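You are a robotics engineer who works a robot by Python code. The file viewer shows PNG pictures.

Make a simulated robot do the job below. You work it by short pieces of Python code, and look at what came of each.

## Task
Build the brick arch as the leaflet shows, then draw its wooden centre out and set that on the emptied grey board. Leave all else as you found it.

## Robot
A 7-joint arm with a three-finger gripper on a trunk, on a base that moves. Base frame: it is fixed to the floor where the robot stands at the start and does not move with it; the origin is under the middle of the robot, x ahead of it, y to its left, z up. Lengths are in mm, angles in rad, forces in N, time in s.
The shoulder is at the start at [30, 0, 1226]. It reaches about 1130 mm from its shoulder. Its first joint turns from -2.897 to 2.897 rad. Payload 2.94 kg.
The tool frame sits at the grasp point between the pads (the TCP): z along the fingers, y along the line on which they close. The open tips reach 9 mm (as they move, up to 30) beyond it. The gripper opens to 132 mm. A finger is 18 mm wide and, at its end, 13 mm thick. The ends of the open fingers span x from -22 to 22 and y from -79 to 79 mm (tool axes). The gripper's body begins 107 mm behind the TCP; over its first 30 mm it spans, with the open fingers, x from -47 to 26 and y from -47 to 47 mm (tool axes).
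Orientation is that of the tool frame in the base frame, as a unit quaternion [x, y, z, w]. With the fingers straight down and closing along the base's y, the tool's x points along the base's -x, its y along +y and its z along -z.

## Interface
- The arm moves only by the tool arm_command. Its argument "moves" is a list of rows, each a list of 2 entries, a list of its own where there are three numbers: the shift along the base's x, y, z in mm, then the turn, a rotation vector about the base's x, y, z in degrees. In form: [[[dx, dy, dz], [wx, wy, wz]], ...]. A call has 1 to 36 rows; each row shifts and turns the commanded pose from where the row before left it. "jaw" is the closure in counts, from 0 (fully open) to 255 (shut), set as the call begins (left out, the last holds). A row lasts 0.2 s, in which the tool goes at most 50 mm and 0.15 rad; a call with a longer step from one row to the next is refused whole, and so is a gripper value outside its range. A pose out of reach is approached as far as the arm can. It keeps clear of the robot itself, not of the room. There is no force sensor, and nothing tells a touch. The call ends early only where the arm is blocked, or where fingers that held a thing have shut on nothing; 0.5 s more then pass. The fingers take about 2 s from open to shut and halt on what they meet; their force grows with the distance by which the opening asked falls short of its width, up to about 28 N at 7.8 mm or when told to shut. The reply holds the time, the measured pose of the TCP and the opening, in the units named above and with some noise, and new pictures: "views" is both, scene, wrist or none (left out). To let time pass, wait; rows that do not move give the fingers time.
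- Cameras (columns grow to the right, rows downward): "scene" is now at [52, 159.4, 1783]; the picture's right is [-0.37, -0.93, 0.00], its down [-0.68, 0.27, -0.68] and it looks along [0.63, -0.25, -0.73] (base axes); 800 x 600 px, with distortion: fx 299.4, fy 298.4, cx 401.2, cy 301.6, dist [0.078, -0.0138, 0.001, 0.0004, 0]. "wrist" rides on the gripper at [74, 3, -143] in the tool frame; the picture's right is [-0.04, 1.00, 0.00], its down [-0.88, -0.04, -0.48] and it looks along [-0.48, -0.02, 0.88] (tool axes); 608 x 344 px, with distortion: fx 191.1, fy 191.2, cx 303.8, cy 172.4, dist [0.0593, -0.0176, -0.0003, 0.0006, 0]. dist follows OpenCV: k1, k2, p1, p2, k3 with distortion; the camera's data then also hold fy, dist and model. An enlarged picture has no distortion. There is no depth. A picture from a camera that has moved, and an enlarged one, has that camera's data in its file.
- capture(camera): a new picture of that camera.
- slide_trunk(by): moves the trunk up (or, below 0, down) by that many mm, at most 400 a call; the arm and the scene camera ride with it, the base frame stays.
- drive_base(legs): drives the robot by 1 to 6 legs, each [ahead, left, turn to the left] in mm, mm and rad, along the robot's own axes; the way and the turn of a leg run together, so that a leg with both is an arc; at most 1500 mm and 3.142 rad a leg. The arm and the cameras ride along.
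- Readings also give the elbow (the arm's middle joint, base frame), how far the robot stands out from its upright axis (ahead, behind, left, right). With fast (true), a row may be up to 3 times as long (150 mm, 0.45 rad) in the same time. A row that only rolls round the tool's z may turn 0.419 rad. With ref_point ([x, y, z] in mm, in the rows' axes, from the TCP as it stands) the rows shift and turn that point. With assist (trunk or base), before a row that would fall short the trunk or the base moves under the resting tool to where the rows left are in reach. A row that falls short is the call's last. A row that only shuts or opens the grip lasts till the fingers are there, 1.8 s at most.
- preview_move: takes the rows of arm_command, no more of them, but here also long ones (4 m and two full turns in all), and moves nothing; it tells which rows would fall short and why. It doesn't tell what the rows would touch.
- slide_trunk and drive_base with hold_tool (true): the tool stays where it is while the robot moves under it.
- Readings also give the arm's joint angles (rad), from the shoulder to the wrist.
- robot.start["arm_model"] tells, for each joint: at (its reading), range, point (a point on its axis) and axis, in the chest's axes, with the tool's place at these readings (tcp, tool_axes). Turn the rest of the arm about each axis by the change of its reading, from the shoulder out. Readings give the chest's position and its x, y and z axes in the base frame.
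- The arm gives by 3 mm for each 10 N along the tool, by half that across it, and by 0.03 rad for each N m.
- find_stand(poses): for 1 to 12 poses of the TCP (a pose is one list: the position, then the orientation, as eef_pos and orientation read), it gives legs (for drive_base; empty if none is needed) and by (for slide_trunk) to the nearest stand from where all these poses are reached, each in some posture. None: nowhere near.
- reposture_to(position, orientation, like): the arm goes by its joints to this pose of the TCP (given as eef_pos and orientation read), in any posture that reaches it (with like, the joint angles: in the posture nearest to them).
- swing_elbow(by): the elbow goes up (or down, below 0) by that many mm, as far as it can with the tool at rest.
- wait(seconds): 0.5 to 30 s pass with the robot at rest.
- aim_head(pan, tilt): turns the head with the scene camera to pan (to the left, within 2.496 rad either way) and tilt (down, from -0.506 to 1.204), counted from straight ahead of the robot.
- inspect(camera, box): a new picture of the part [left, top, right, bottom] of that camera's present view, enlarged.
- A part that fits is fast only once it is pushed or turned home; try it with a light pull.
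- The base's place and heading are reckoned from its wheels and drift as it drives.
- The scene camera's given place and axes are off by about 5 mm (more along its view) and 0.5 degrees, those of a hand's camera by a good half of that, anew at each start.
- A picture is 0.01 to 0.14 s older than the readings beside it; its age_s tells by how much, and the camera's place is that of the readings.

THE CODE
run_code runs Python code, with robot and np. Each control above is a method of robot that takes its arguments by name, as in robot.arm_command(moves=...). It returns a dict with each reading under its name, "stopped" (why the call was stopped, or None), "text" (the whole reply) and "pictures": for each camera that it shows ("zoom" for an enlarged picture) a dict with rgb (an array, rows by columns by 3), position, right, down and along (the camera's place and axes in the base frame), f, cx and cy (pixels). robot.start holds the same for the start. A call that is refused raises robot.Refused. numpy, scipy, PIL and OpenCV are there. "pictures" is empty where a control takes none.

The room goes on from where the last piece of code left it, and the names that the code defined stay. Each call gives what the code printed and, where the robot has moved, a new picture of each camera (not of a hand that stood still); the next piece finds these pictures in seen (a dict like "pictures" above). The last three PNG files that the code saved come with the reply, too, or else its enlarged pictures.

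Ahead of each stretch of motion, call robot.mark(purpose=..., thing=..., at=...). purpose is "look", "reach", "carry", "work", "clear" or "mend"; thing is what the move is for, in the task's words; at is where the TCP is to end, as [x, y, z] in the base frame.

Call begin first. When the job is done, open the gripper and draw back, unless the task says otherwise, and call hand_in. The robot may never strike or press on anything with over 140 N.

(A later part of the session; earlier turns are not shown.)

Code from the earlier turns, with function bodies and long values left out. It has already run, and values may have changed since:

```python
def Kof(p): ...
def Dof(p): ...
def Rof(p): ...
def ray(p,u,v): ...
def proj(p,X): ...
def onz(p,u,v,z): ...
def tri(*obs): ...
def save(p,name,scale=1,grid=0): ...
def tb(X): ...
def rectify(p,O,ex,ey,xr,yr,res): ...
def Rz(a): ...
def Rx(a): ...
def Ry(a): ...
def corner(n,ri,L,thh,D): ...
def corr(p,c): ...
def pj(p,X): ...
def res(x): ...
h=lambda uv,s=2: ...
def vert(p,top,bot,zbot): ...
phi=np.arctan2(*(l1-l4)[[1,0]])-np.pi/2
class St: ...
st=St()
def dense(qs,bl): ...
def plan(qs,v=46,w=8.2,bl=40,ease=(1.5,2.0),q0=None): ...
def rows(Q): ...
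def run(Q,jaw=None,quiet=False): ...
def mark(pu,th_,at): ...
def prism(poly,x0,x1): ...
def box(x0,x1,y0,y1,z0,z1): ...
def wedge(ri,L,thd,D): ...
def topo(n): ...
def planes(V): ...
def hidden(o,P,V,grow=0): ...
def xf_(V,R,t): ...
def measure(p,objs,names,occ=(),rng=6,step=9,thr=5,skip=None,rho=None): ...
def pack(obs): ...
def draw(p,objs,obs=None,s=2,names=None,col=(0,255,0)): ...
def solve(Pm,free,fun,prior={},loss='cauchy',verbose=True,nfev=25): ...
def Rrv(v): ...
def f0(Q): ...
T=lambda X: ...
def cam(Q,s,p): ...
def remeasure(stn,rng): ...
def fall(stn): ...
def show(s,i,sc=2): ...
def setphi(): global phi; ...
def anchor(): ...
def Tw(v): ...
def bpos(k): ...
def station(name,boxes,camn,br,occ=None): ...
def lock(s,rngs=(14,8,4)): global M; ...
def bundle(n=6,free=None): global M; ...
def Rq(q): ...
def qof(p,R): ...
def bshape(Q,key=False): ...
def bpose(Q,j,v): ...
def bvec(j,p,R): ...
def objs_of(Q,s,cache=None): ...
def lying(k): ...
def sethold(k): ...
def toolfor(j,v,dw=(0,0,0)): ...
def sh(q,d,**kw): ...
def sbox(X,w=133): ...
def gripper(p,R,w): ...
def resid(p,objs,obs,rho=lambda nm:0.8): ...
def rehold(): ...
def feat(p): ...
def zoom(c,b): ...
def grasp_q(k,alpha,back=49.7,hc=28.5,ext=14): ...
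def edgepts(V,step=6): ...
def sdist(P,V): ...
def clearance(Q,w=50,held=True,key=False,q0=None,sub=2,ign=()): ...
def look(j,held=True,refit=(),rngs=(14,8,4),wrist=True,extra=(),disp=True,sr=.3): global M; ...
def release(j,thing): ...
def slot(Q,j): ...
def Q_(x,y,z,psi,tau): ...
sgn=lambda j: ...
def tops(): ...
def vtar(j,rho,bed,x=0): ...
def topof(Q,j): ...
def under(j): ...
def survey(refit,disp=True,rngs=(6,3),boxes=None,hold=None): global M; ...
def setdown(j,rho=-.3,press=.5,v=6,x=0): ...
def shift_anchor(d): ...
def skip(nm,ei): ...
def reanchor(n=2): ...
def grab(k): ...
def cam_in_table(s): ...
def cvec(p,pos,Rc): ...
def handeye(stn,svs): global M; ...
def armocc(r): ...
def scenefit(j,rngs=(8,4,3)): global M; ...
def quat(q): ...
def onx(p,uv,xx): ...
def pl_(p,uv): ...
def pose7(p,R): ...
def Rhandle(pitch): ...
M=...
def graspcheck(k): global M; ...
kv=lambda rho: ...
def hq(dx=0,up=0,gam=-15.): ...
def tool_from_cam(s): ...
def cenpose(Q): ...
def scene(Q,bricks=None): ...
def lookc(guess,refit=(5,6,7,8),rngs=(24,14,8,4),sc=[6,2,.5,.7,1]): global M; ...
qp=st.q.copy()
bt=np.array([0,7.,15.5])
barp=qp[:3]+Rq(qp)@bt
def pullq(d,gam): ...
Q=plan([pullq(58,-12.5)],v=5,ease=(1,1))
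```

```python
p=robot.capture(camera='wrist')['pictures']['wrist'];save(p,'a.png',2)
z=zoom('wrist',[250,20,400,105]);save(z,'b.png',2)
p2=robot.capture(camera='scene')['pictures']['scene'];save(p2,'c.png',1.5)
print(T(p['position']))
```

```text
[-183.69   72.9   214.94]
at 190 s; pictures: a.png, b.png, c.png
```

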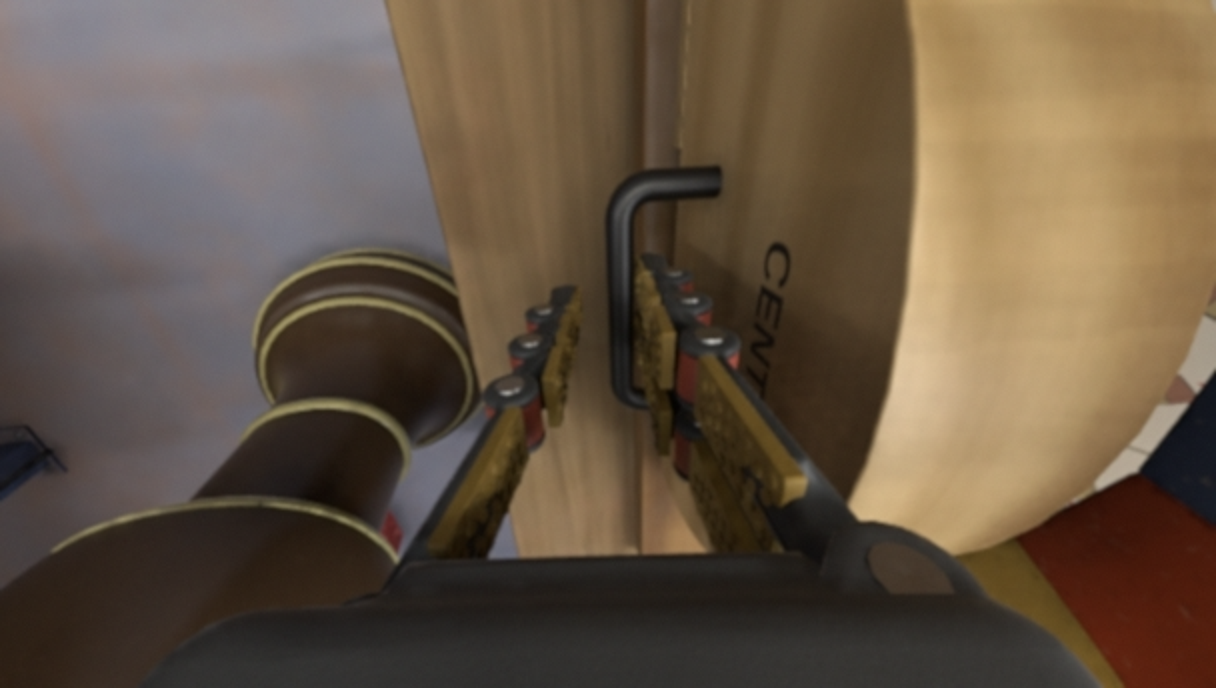

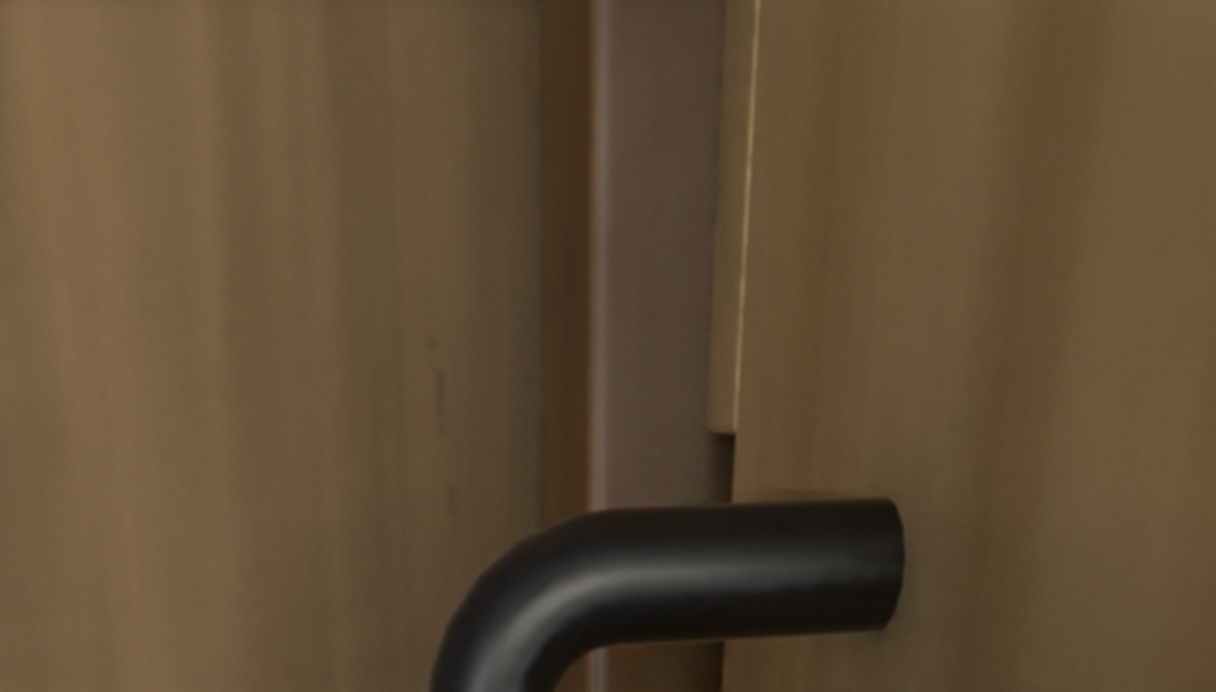

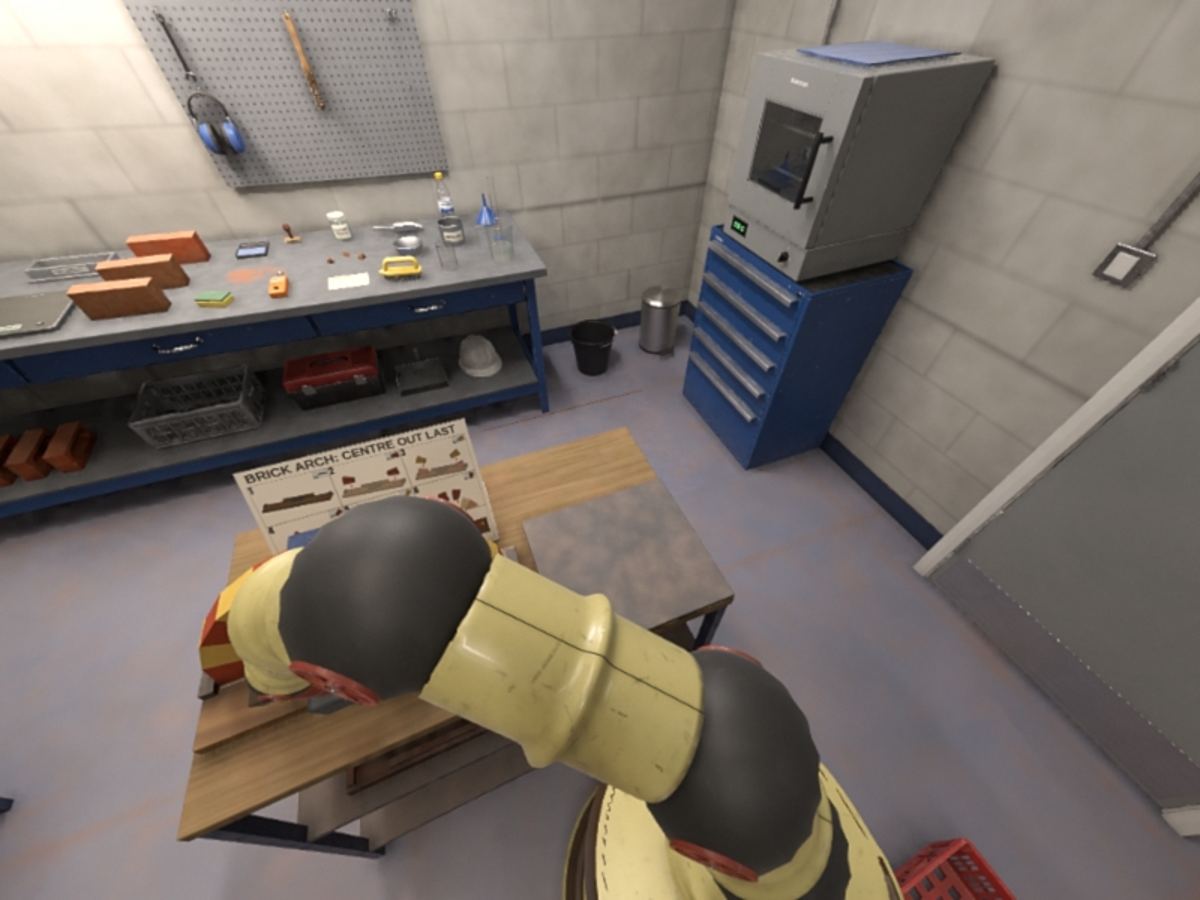

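```python
s=st.ss[1]
zc=corr(z,M['cw']+M[s['k']])
print(z['rgb'].shape)
def hit(pc,u,v,ax,val):
    o,d=ray(pc,u,v);o=T(o);d=Rz(phi).T@d;return o+d*(val-o[ax])/d[ax]
for nm,u,v,zz in (('foot bottom',708,428,0),('foot bottom',725,20,0),('plank edge',592,400,0),('plank foot',540,400,-12),('post end top',892,499,63),('post end mid',904,560,66)):
    print(nm,hit(zc,u/2,v/2,2,zz))
for zz in (8,10,12,14): print('foot top',hit(zc,736/2,428/2,2,zz),hit(zc,758/2,20/2,2,zz))
# silhouette fit of the front and back rims only
print(tool_from_cam(s)[0], T(tool_from_cam(s)[0]), T(st.mp), T(st.p))
z2=zoom('wrist',[300,220,400,277]);save(z2,'a.png',2)
z3=zoom('wrist',[430,130,608,300]);save(z3,'b.png',2)
z4=zoom('scene',[110,400,310,550]);save(z4,'c.png',1.5)
```

```text
(346, 608, 3)
foot bottom [-102.81   61.34   -0.  ]
foot bottom [-102.73  102.64    0.  ]
plank edge [-118.01   65.05    0.  ]
plank foot [-121.41   65.12  -12.  ]
post end top [-108.03   56.88   63.  ]
post end mid [-107.77   51.93   66.  ]
foot top [-102.19   61.47    8.  ] [-101.89  101.33    8.  ]
foot top [-102.97   61.53   10.  ] [-102.67  101.     10.  ]
foot top [-103.74   61.6    12.  ] [-103.45  100.68   12.  ]
foot top [-104.52   61.67   14.  ] [-104.23  100.35   14.  ]
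[ 645.61 -292.97  946.67] [-152.79    0.28   72.42] [-155.24   -1.32   73.44] [-155.52   -0.3    73.68]
at 190 s; pictures: a.png, b.png, c.png
```

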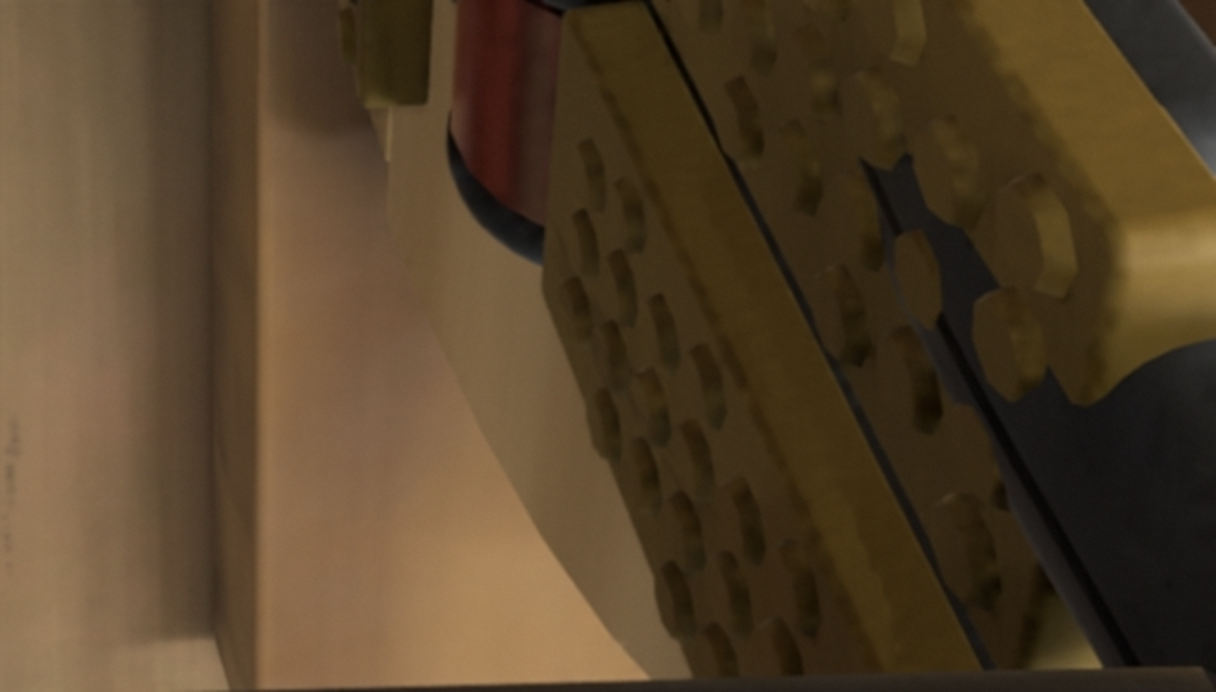

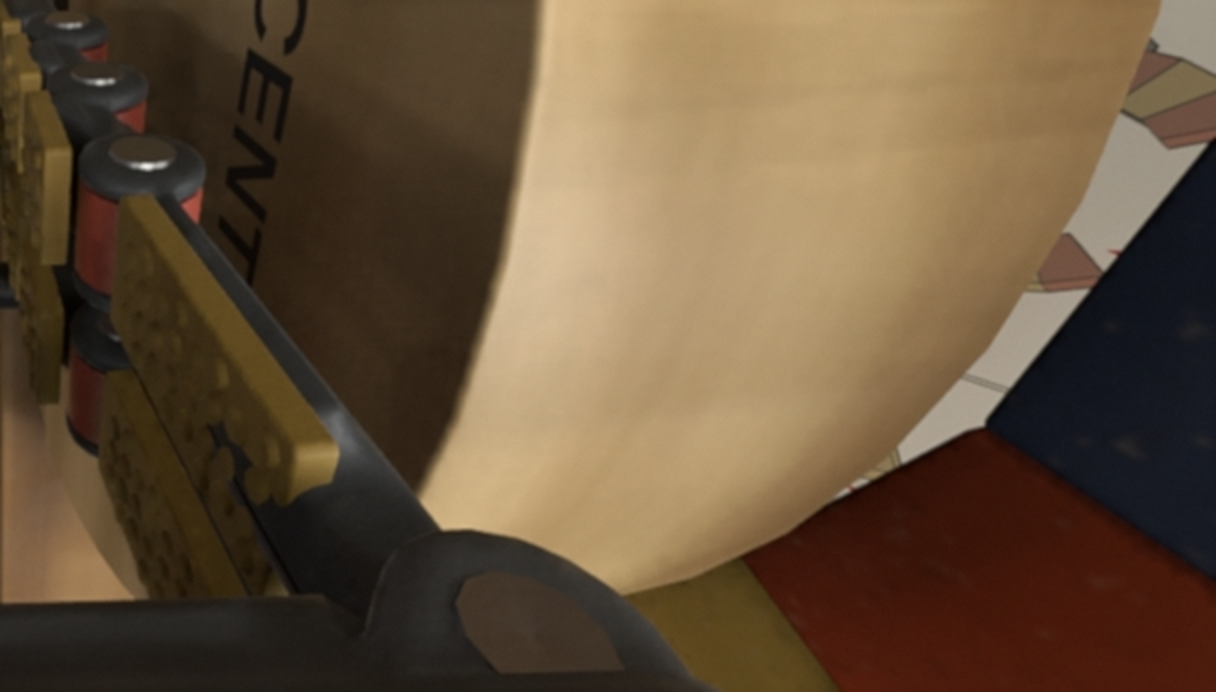

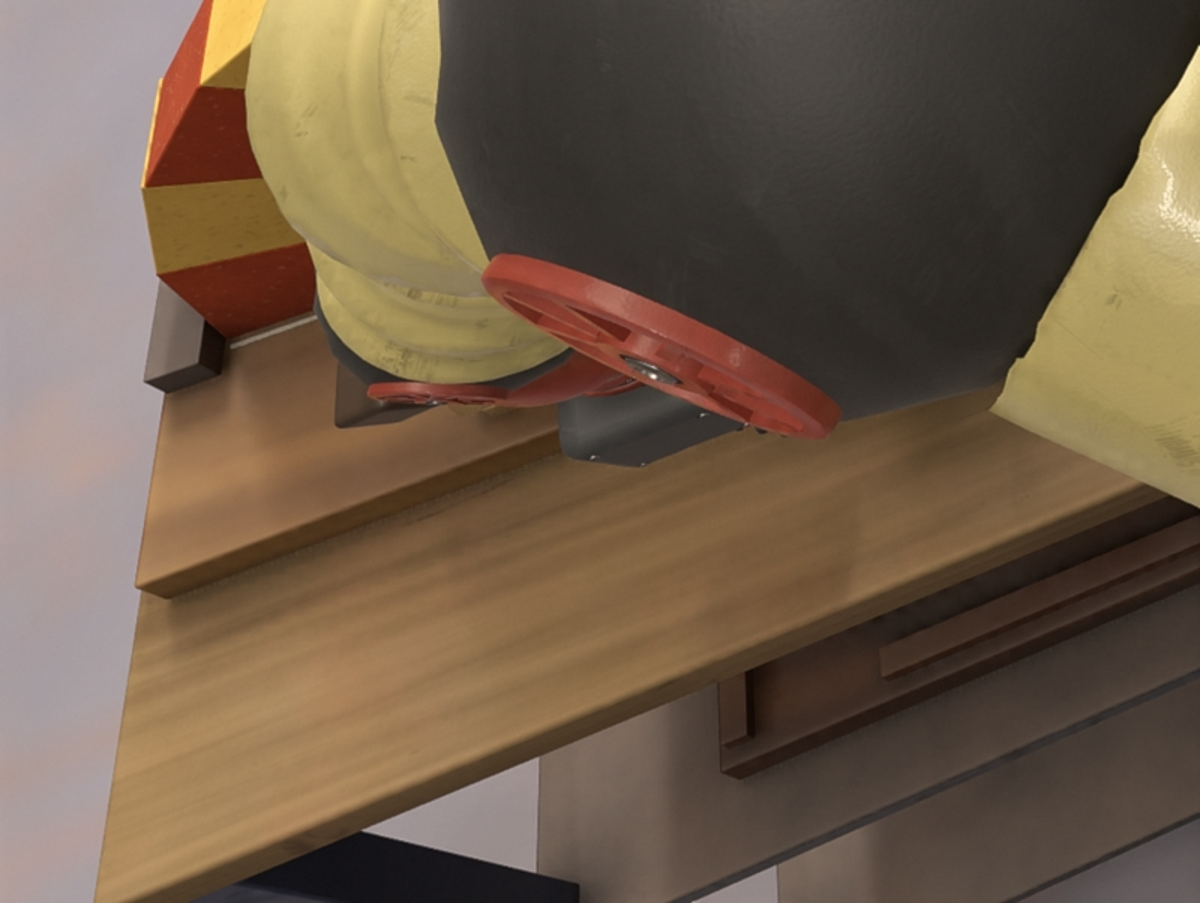

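```python
qe=sh(pullq(100,-11),(0,0,2.5))
mark('work','wooden centre',qe)
q1=sh(st.q,(0,0,2))
Q=np.array([st.q+(q1-st.q)*t for t in (.3,.7,1,1)])
r=run(Q,jaw=255)
lookc([-75,0,0.3,-2,0],refit=(7,8),rngs=(40,24,14,8,4),sc=[6,1,.3,3,.5])
def foot():
    z=zoom('wrist',[250,20,400,105]);save(z,'c.png',2);return corr(z,M['cw']+M[st.ss[1]['k']])
zc=foot();print(T(tool_from_cam(st.ss[1])[0]),T(st.mp),T(st.p))
```

```text
t 191.6 rows 4 stopped None err [-2.37 -0.51  0.27] rot [-0.09 -0.24  0.08] w 11.7 j [-0.9   0.37  0.56  1.63 -0.34  0.48  2.76] chest [305.0, -794.8, 1225.8] [0.0033, 0.0052, 1.0]
n 393 med 0.28 out 0.04
s74 [-1.2  -0.61 -1.81  0.13  0.04 -0.08] [0.76 0.63 0.79] 
w74 [ 1.07 -0.81 -0.36  0.02  0.03  0.05] [0.47 0.35 0.17] 
cd [-80.52   0.42   0.38  -0.62  -0.51] [0.81 0.37 0.23] was x -75.0
t7_74 [-0.48  0.24 -0.14  0.05 -0.13  0.4 ] [0.33 0.38 0.22] was x -0.5
t8_74 [-0.26  0.39 -0.2   0.2  -0.06  0.17] [0.29 0.4  0.11] was x -0.1
[-156.71    0.08   76.09] [-157.89   -0.81   75.94] [-155.52   -0.3    75.68]
at 192 s; pictures: scene, wrist, a.png, b.png, c.png
```

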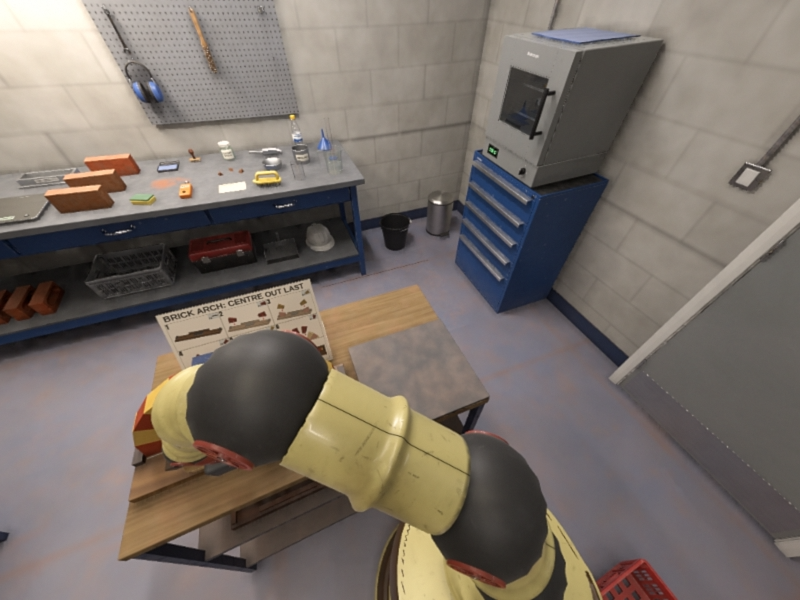

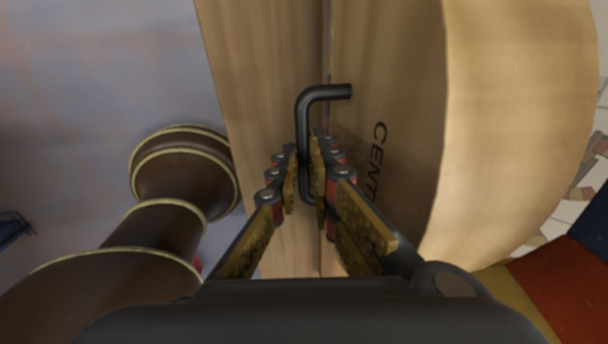

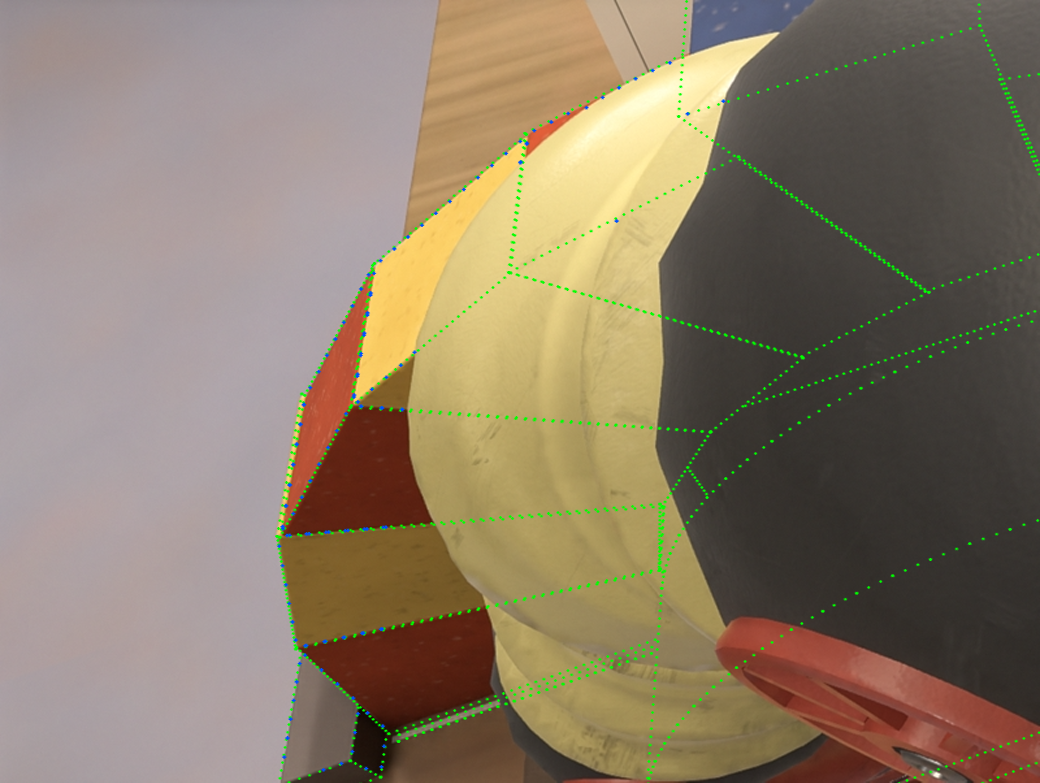

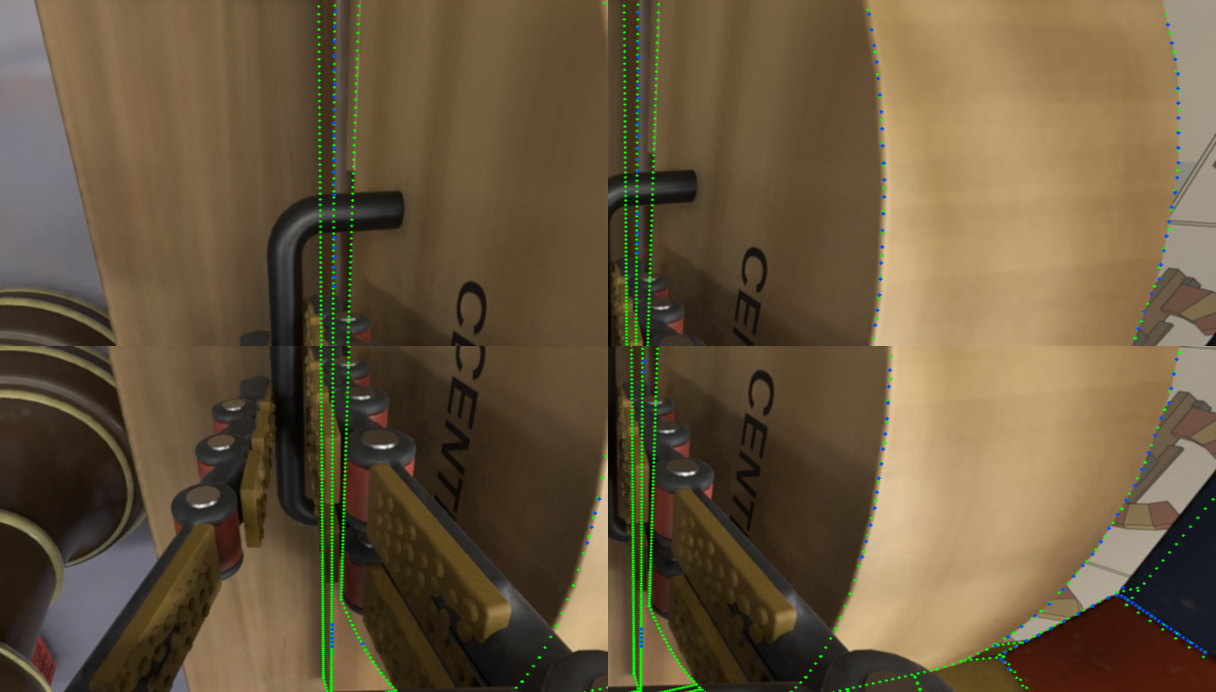

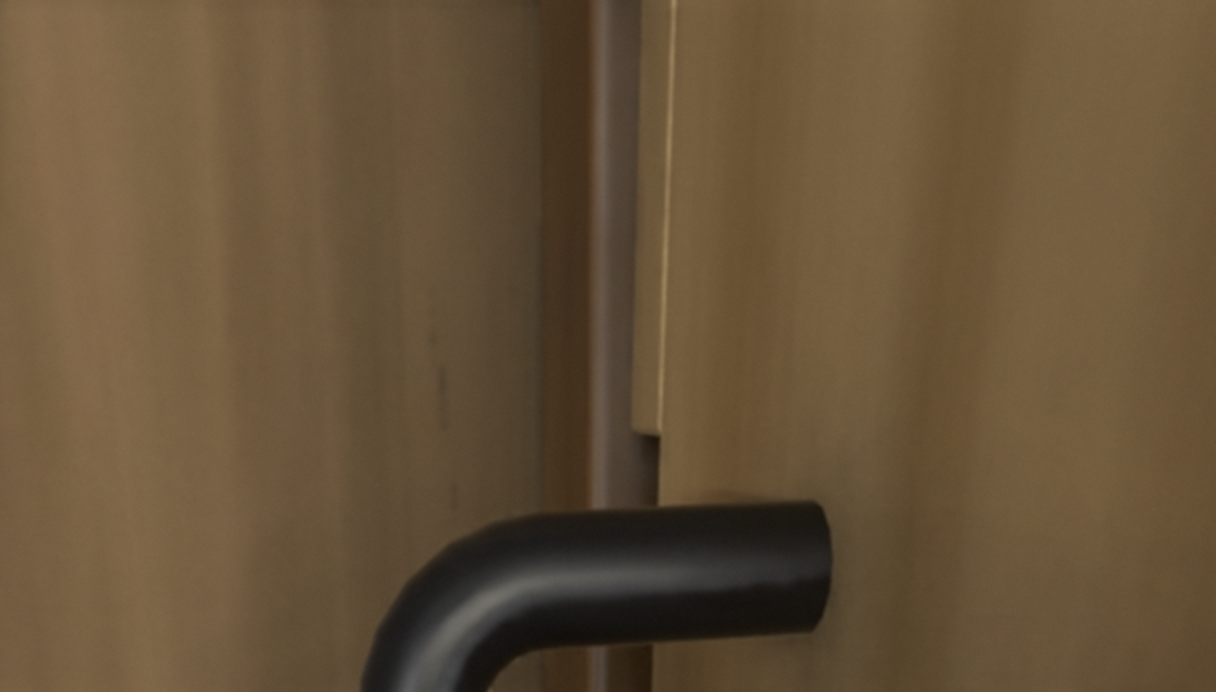

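```python
q1=sh(st.q,(-17,0,0.3))
mark('work','wooden centre',q1)
Q=plan([q1],v=8);print(len(Q),robot.preview_move(moves=rows(Q))['text'])
r=run(Q)
lookc([-96,0.4,0.3,-.5,-.5],refit=(6,7,8),rngs=(24,14,8,4),sc=[4,1,.3,1.5,.5])
zc=foot();print(T(tool_from_cam(st.ss[1])[0]),T(st.mp),T(st.p))
```

```text
4 every row is in reach
t 192.7 rows 4 stopped None err [-0.88 -1.23  0.67] rot [-0.35 -0.46  0.06] w 11.7 j [-0.92  0.35  0.57  1.65 -0.36  0.48  2.8 ] chest [305.0, -794.9, 1225.8] [0.0032, 0.0051, 1.0]
n 358 med 0.34 out 0.03
s75 [-1.46 -0.61 -1.88  0.13  0.04 -0.1 ] [0.78 0.74 0.81] 
w75 [ 1.27 -1.05 -0.61  0.08  0.04 -0.04] [0.66 0.38 0.23] 
cd [-98.02   0.95   0.42   0.35  -0.71] [0.58 0.36 0.18] was x -96.0
t6_75 [ 0.05  0.2   0.14 -0.03 -0.1   0.11] [0.47 0.34 0.38] was x 0.1
t7_75 [-0.41  0.19 -0.19  0.12 -0.09  0.42] [0.36 0.38 0.23] was x -0.5
t8_75 [-0.22  0.39 -0.17  0.22 -0.07  0.21] [0.3  0.4  0.13] was x -0.1
[-171.98   -0.19   76.87] [-173.4    -1.53   76.64] [-172.52   -0.3    75.98]
at 193 s; pictures: scene, wrist, a.png, b.png, c.png
```

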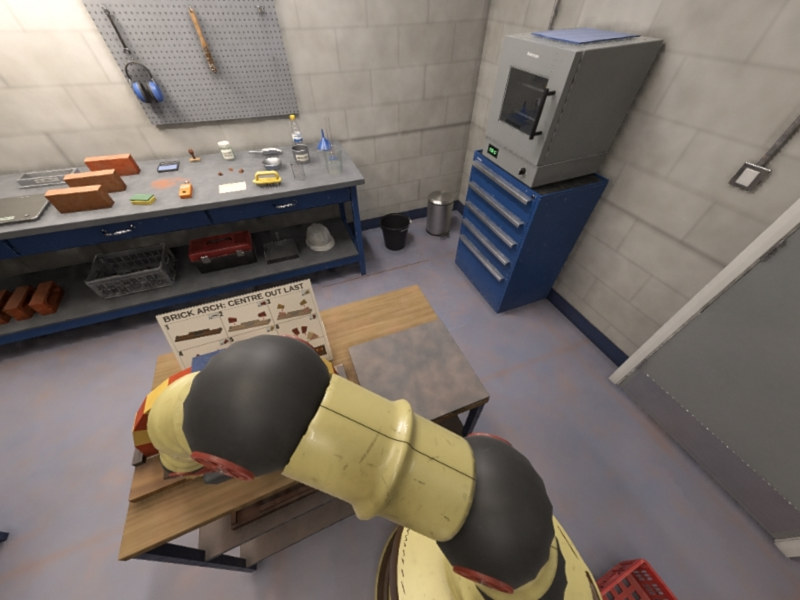

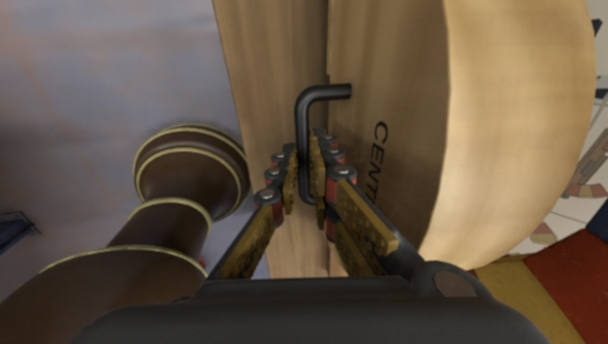

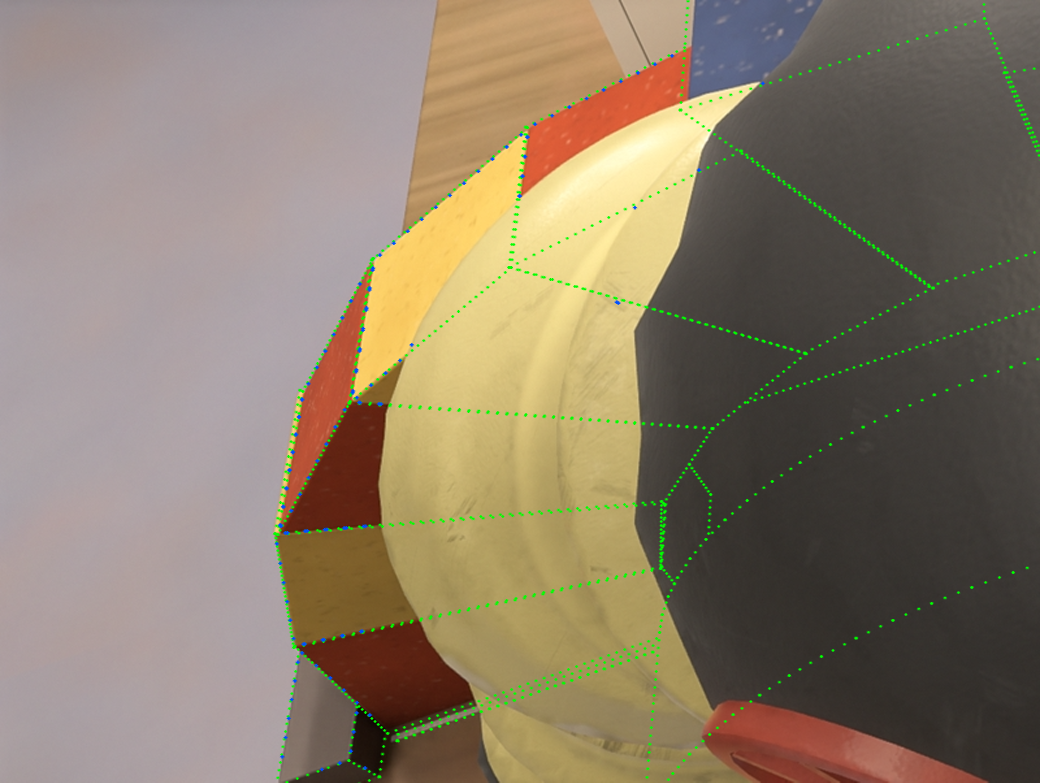

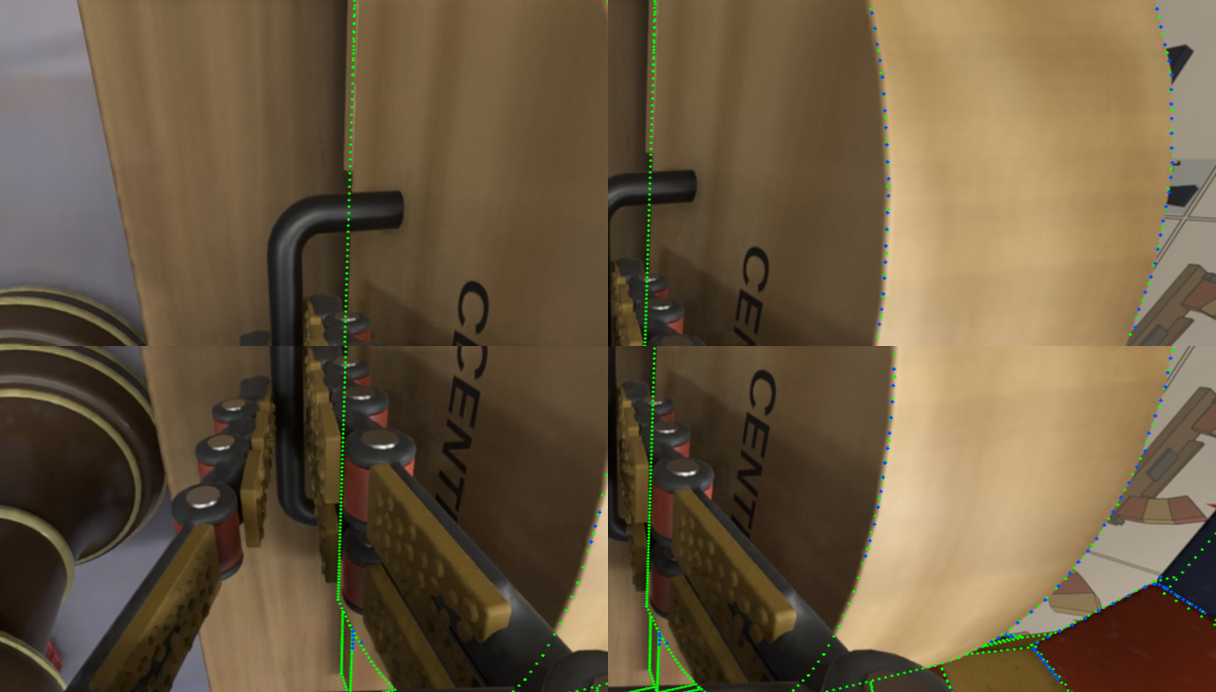

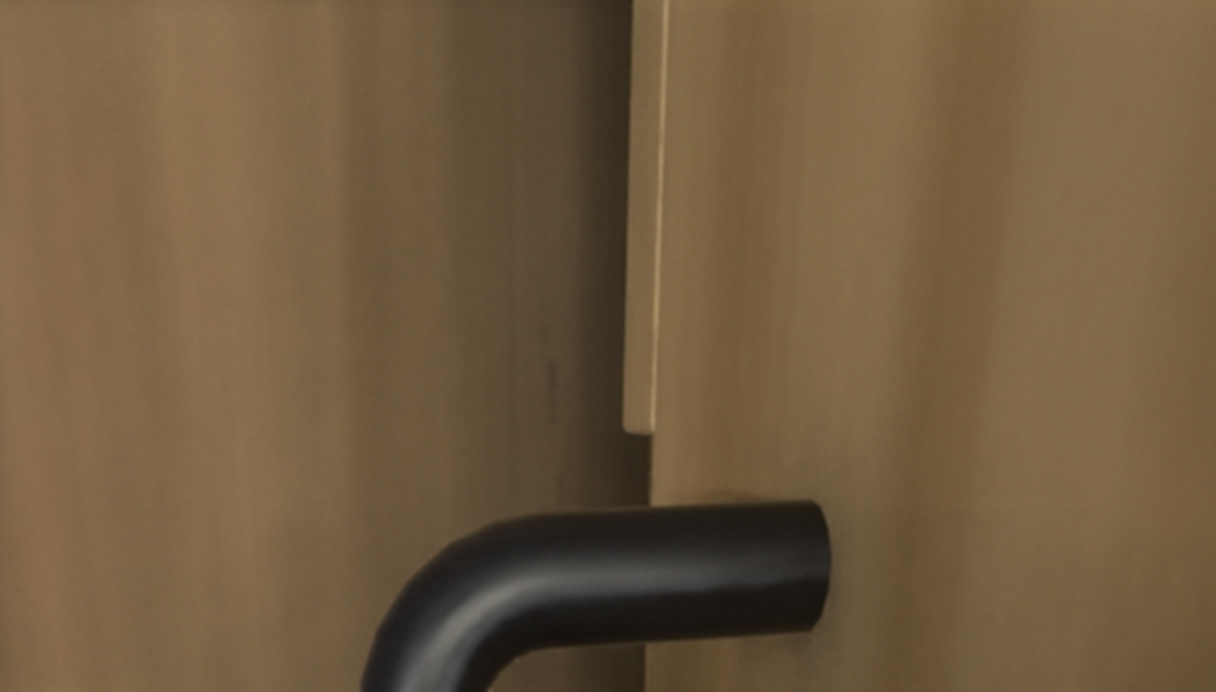

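```python
qup=sh(st.q,(-6,0,50));mark('clear','wooden centre',qup)
r=run([st.q],jaw=212)
lookc([-98,0.9,0.3,0,-.7],refit=(6,7,8),rngs=(24,14,8,4),sc=[4,1,.3,1.5,.5])
zc=foot();print(T(tool_from_cam(st.ss[1])[0]),T(st.mp),T(st.p))
```

```text
t 193.8 rows 1 stopped None err [-2.73 -0.78  1.37] rot [-0.35 -0.46  0.06] w 22.3 j [-0.92  0.35  0.57  1.65 -0.35  0.48  2.8 ] chest [303.2, -795.6, 1226.0] [0.0024, 0.0049, 1.0]
n 353 med 0.34 out 0.06
s76 [-1.43 -0.31 -1.55  0.12  0.05 -0.06] [0.8  0.67 0.84] 
w76 [ 0.96 -0.75  0.33  0.1   0.11 -0.09] [0.67 0.38 0.23] 
cd [-99.02   0.46   0.22   0.14  -0.62] [0.59 0.36 0.18] was x -98.0
t6_76 [-0.17  0.16  0.02 -0.02 -0.11  0.09] [0.46 0.34 0.38] was x 0.1
t7_76 [-0.55  0.17 -0.3   0.15 -0.06  0.41] [0.35 0.38 0.23] was x -0.5
t8_76 [-0.3   0.39 -0.22  0.24 -0.06  0.21] [0.3  0.4  0.13] was x -0.1
[-173.84   -0.38   76.84] [-175.25   -1.08   77.34] [-172.52   -0.3    75.98]
at 194 s; pictures: scene, wrist, a.png, b.png, c.png
```

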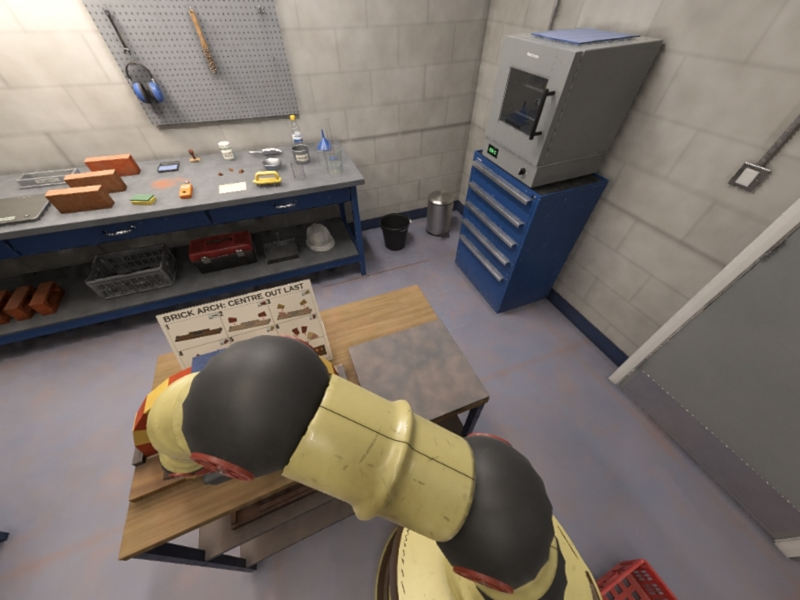

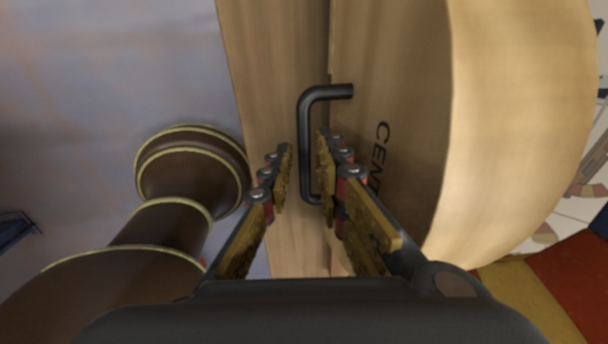

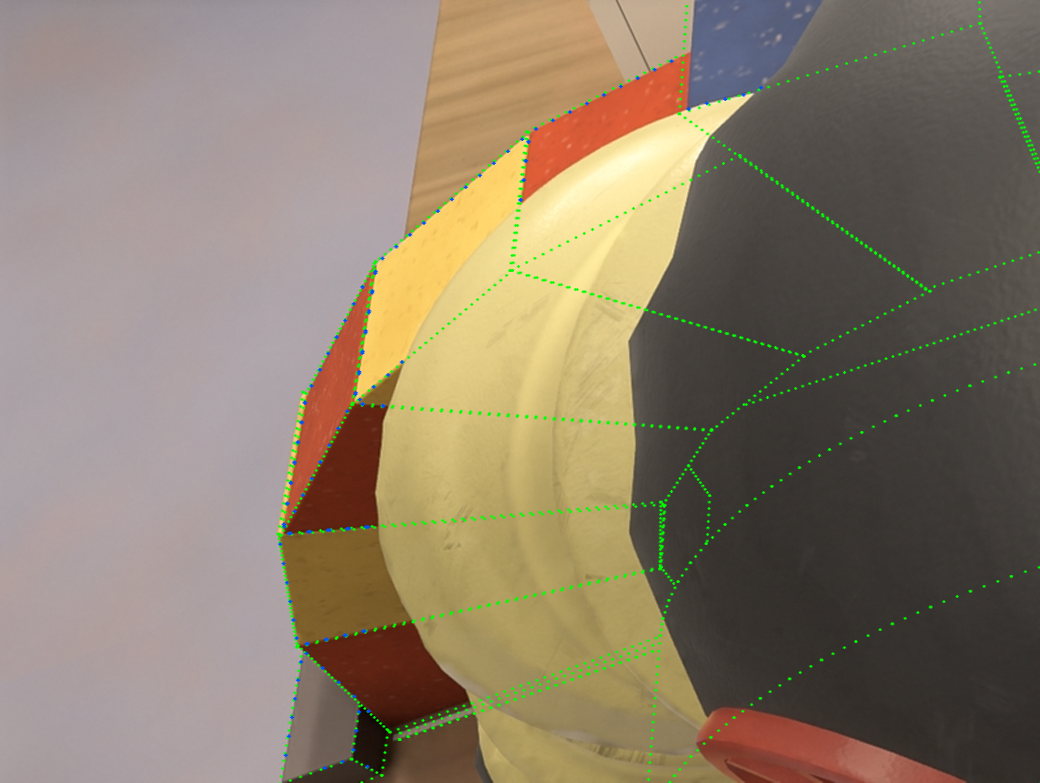

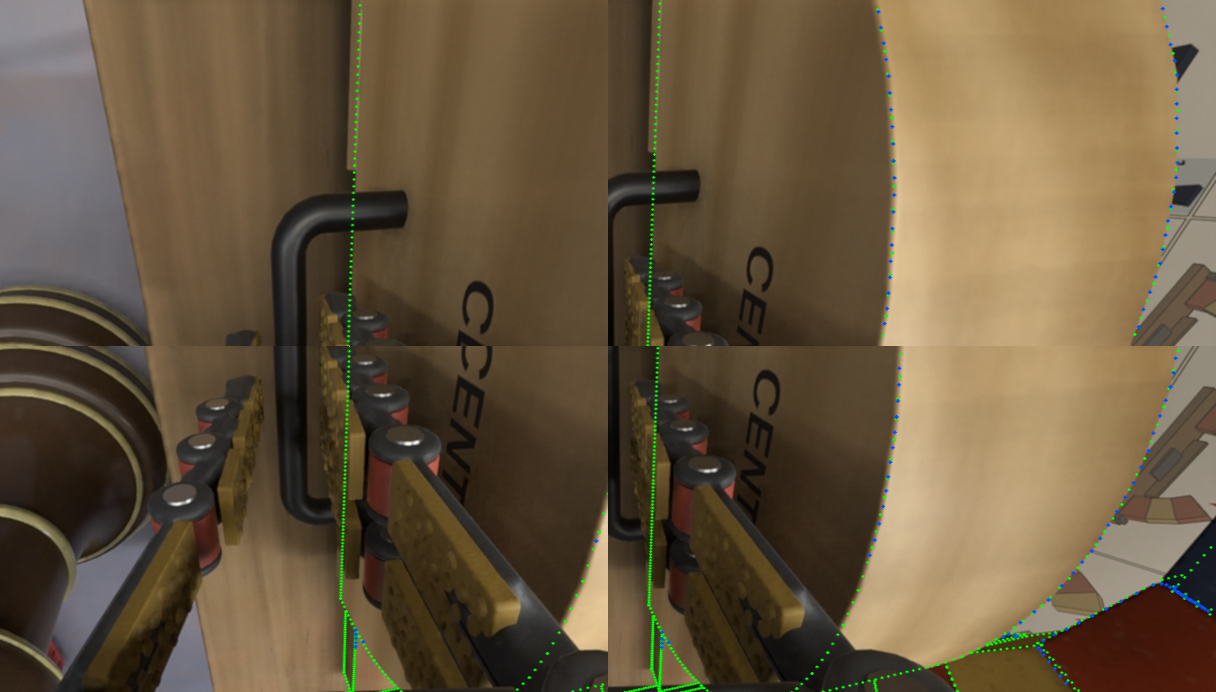

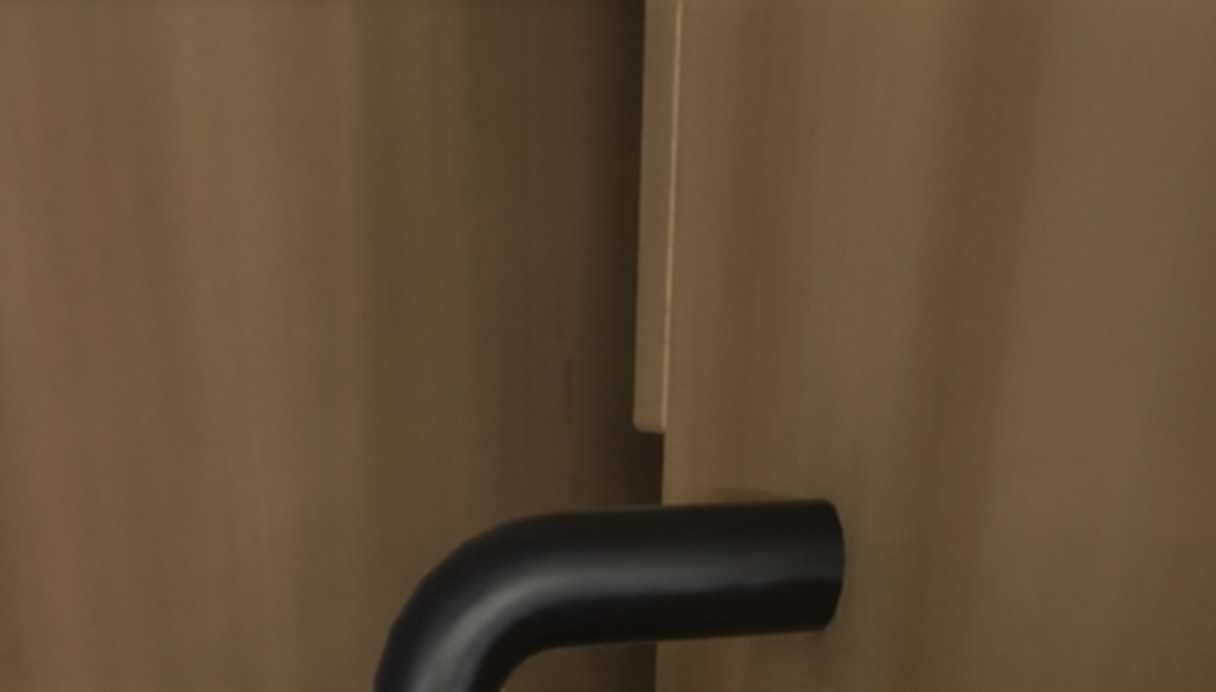

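```python
def Qg(x,y,z,gam=0,psi=0):
    q=Q_(x,y,z,psi,0);q[5]=gam;return q
qa=[Qg(-176.3,-.3,104,-11),Qg(-178,0,160,-7),Qg(-170,0,196,-4)]
QA=plan(qa,v=34,bl=20,ease=(2.2,1.0))
qb=[Qg(-140,0,203,-1.5),Qg(-99.5,0.5,200,0,-.5)]
QB=plan(qb,v=18,bl=20,q0=QA[-1])
print(np.array([T(q[:3]) for q in QA]),len(QB))
clearance(QA,23,held=False,ign=('handle',));clearance(QB,84,held=False,ign=('handle',),q0=QA[-1])
QC=plan([Qg(-98.1,.5,132,0,-.6)],v=25,q0=QB[-1]);clearance(QC,84,held=False,ign=('handle',),q0=QB[-1]);clearance(QC,84,held=False,ign=('handle','cen'),q0=QB[-1])
QD=plan([Qg(-104,0,150,0,-.6),Qg(-135,-60,165),Qg(-135,-400,165),Qg(-90,-510,160),Qg(-80,-510,121)],v=40,q0=QC[-1])
print(len(QA),len(QB),len(QC),len(QD))
print(robot.preview_move(moves=rows(np.vstack([QA,QB,QC[[1,-1]],QD[2::2]])))['text'])
tops()
```

```text
[[-173.46   -0.3    82.92]
 [-175.66   -0.28  101.48]
 [-177.04   -0.17  128.31]
 [-177.17   -0.04  155.16]
 [-173.18    0.    181.69]
 [-170.      0.    196.  ]] 6
1 cen | 3 cen | 5 cen | 7 cen | 4 cen | 3 cen
9 cen | 10 cen | 12 cen | 11 cen | 10 cen | 9 cen
5 cen | 5 cen | 6 cen | 6 cen | 6 cen
11 5 | 11 5 | 10 5 | 10 5 | 10 5
6 6 5 16
every row is in reach
0 x -0.1 rad -0.9 bed 0.0 top 0.3 rot [ 0.03  0.3  -0.44]
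1 x -0.1 rad -0.5 bed 0.3 top 0.5 rot [-0.22  0.16 -0.93]
2 x 0.4 rad -1.7 bed 0.5 top 1.0 rot [-0.28 -0.09 -1.09]
3 x 1.1 rad -1.1 bed 1.0 top 1.3 rot [-0.21 -0.17 -0.1 ]
4 x 0.2 rad -1.6 bed 1.3 top 1.8 rot [ 0.09 -0.08 -0.38]
5 x -0.0 rad 2.0 bed -0.5 top -1.1 rot [-0.13 -0.    0.23]
6 x 0.1 rad 0.2 bed -0.2 top -0.3 rot [-0.02 -0.18  0.15]
7 x -0.5 rad -0.4 bed -0.3 top -0.1 rot [ 0.08 -0.08  0.37]
8 x -0.1 rad -0.8 bed -0.5 top -0.2 rot [0.02 0.01 0.16]
9 x 0.4 rad 0.8 bed -0.2 top -0.5 rot [-0.02 -0.2  -0.05]
10 x 0.5 rad 0.6 bed -0.0 top -0.2 rot [ 0.02 -0.36  0.45]
at 194 s; pictures: scene, wrist
```

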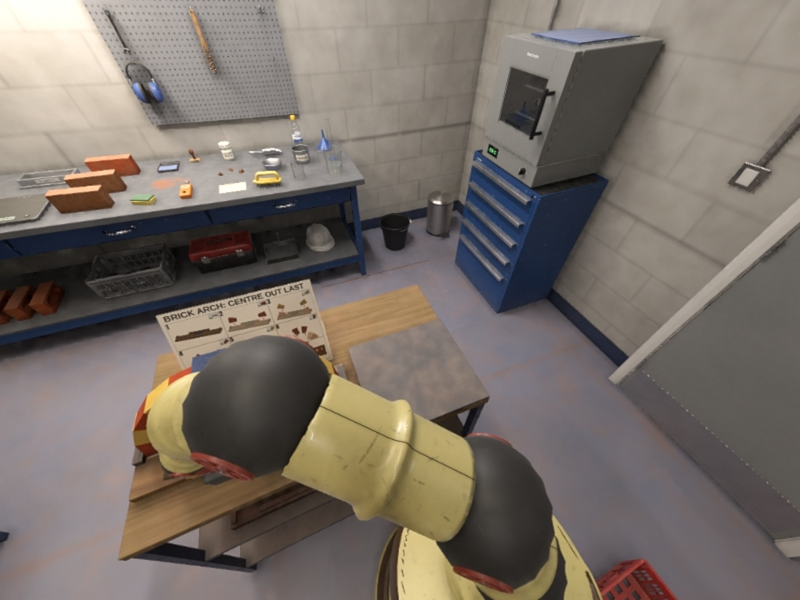

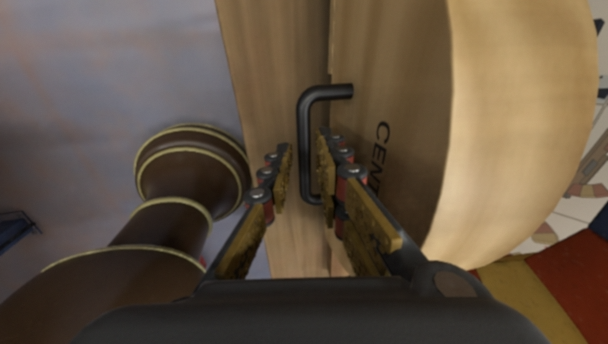

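```python
qa=[Qg(-176.8,-.3,104,-11),Qg(-181,0,160,-7),Qg(-176,0,198,-4)]
QA=plan(qa,v=34,bl=20,ease=(2.2,1.0))
qb=[Qg(-140,0,205,-1.5),Qg(-100,0.5,201,0,-.5)]
QB=plan(qb,v=18,bl=20,q0=QA[-1])
txt=robot.preview_move(moves=rows(np.vstack([QA,QB])))['text'];print(txt);assert 'every row' in txt
mark('clear','wooden centre',QA[-1]);run(QA)
mark('reach','wooden centre',Qg(-98.1,.5,132,0,-.6));run(QB,jaw=93)
lookc(M['cd'].copy(),refit=(5,6,7),rngs=(24,14,8,4),sc=[1.5,1,.3,.5,.5])
print(T(tool_from_cam(st.ss[1])[0]),T(st.mp),T(st.p))
```

```text
every row is in reach
t 195.5 rows 6 stopped None err [-1.09  0.49 -0.36] rot [ 0.23 -0.42  0.05] w 22.3 j [-0.87  0.24  0.43  1.64 -0.08  0.77  2.5 ] chest [303.2, -796.1, 1225.9] [0.0024, 0.0045, 1.0]
t 196.9 rows 6 stopped None err [-2.07 -1.64 -1.46] rot [-0.25 -0.06 -0.03] w 84.2 j [-0.76  0.38  0.38  1.47 -0.    0.9   2.34] chest [305.7, -795.0, 1225.2] [0.0033, 0.005, 1.0]
n 823 med 0.19 out 0.0
s77 [ 0.22 -1.08 -1.39 -0.03  0.07  0.09] [0.67 0.46 0.64] 
w77 [ 0.12 -0.85 -0.79  0.13  0.09 -0.01] [0.34 0.31 0.21] 
cd [-97.75  -0.38   0.14  -0.09  -0.72] [0.28 0.18 0.2 ] was x -99.0
t5_77 [-0.85  0.97  1.64 -0.15 -0.1   0.15] [0.37 0.22 0.47] was x -0.0
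t6_77 [-0.04  0.18 -0.56  0.03  0.18 -0.46] [0.21 0.2  0.33] was x 0.1
t7_77 [-0.54 -0.17 -0.82  0.22 -0.05  0.72] [0.2  0.28 0.23] was x -0.5
[-101.65    0.29  199.67] [-102.07   -1.14  199.54] [-100.     0.5  201. ]
at 197 s; pictures: scene, wrist, a.png, b.png
```

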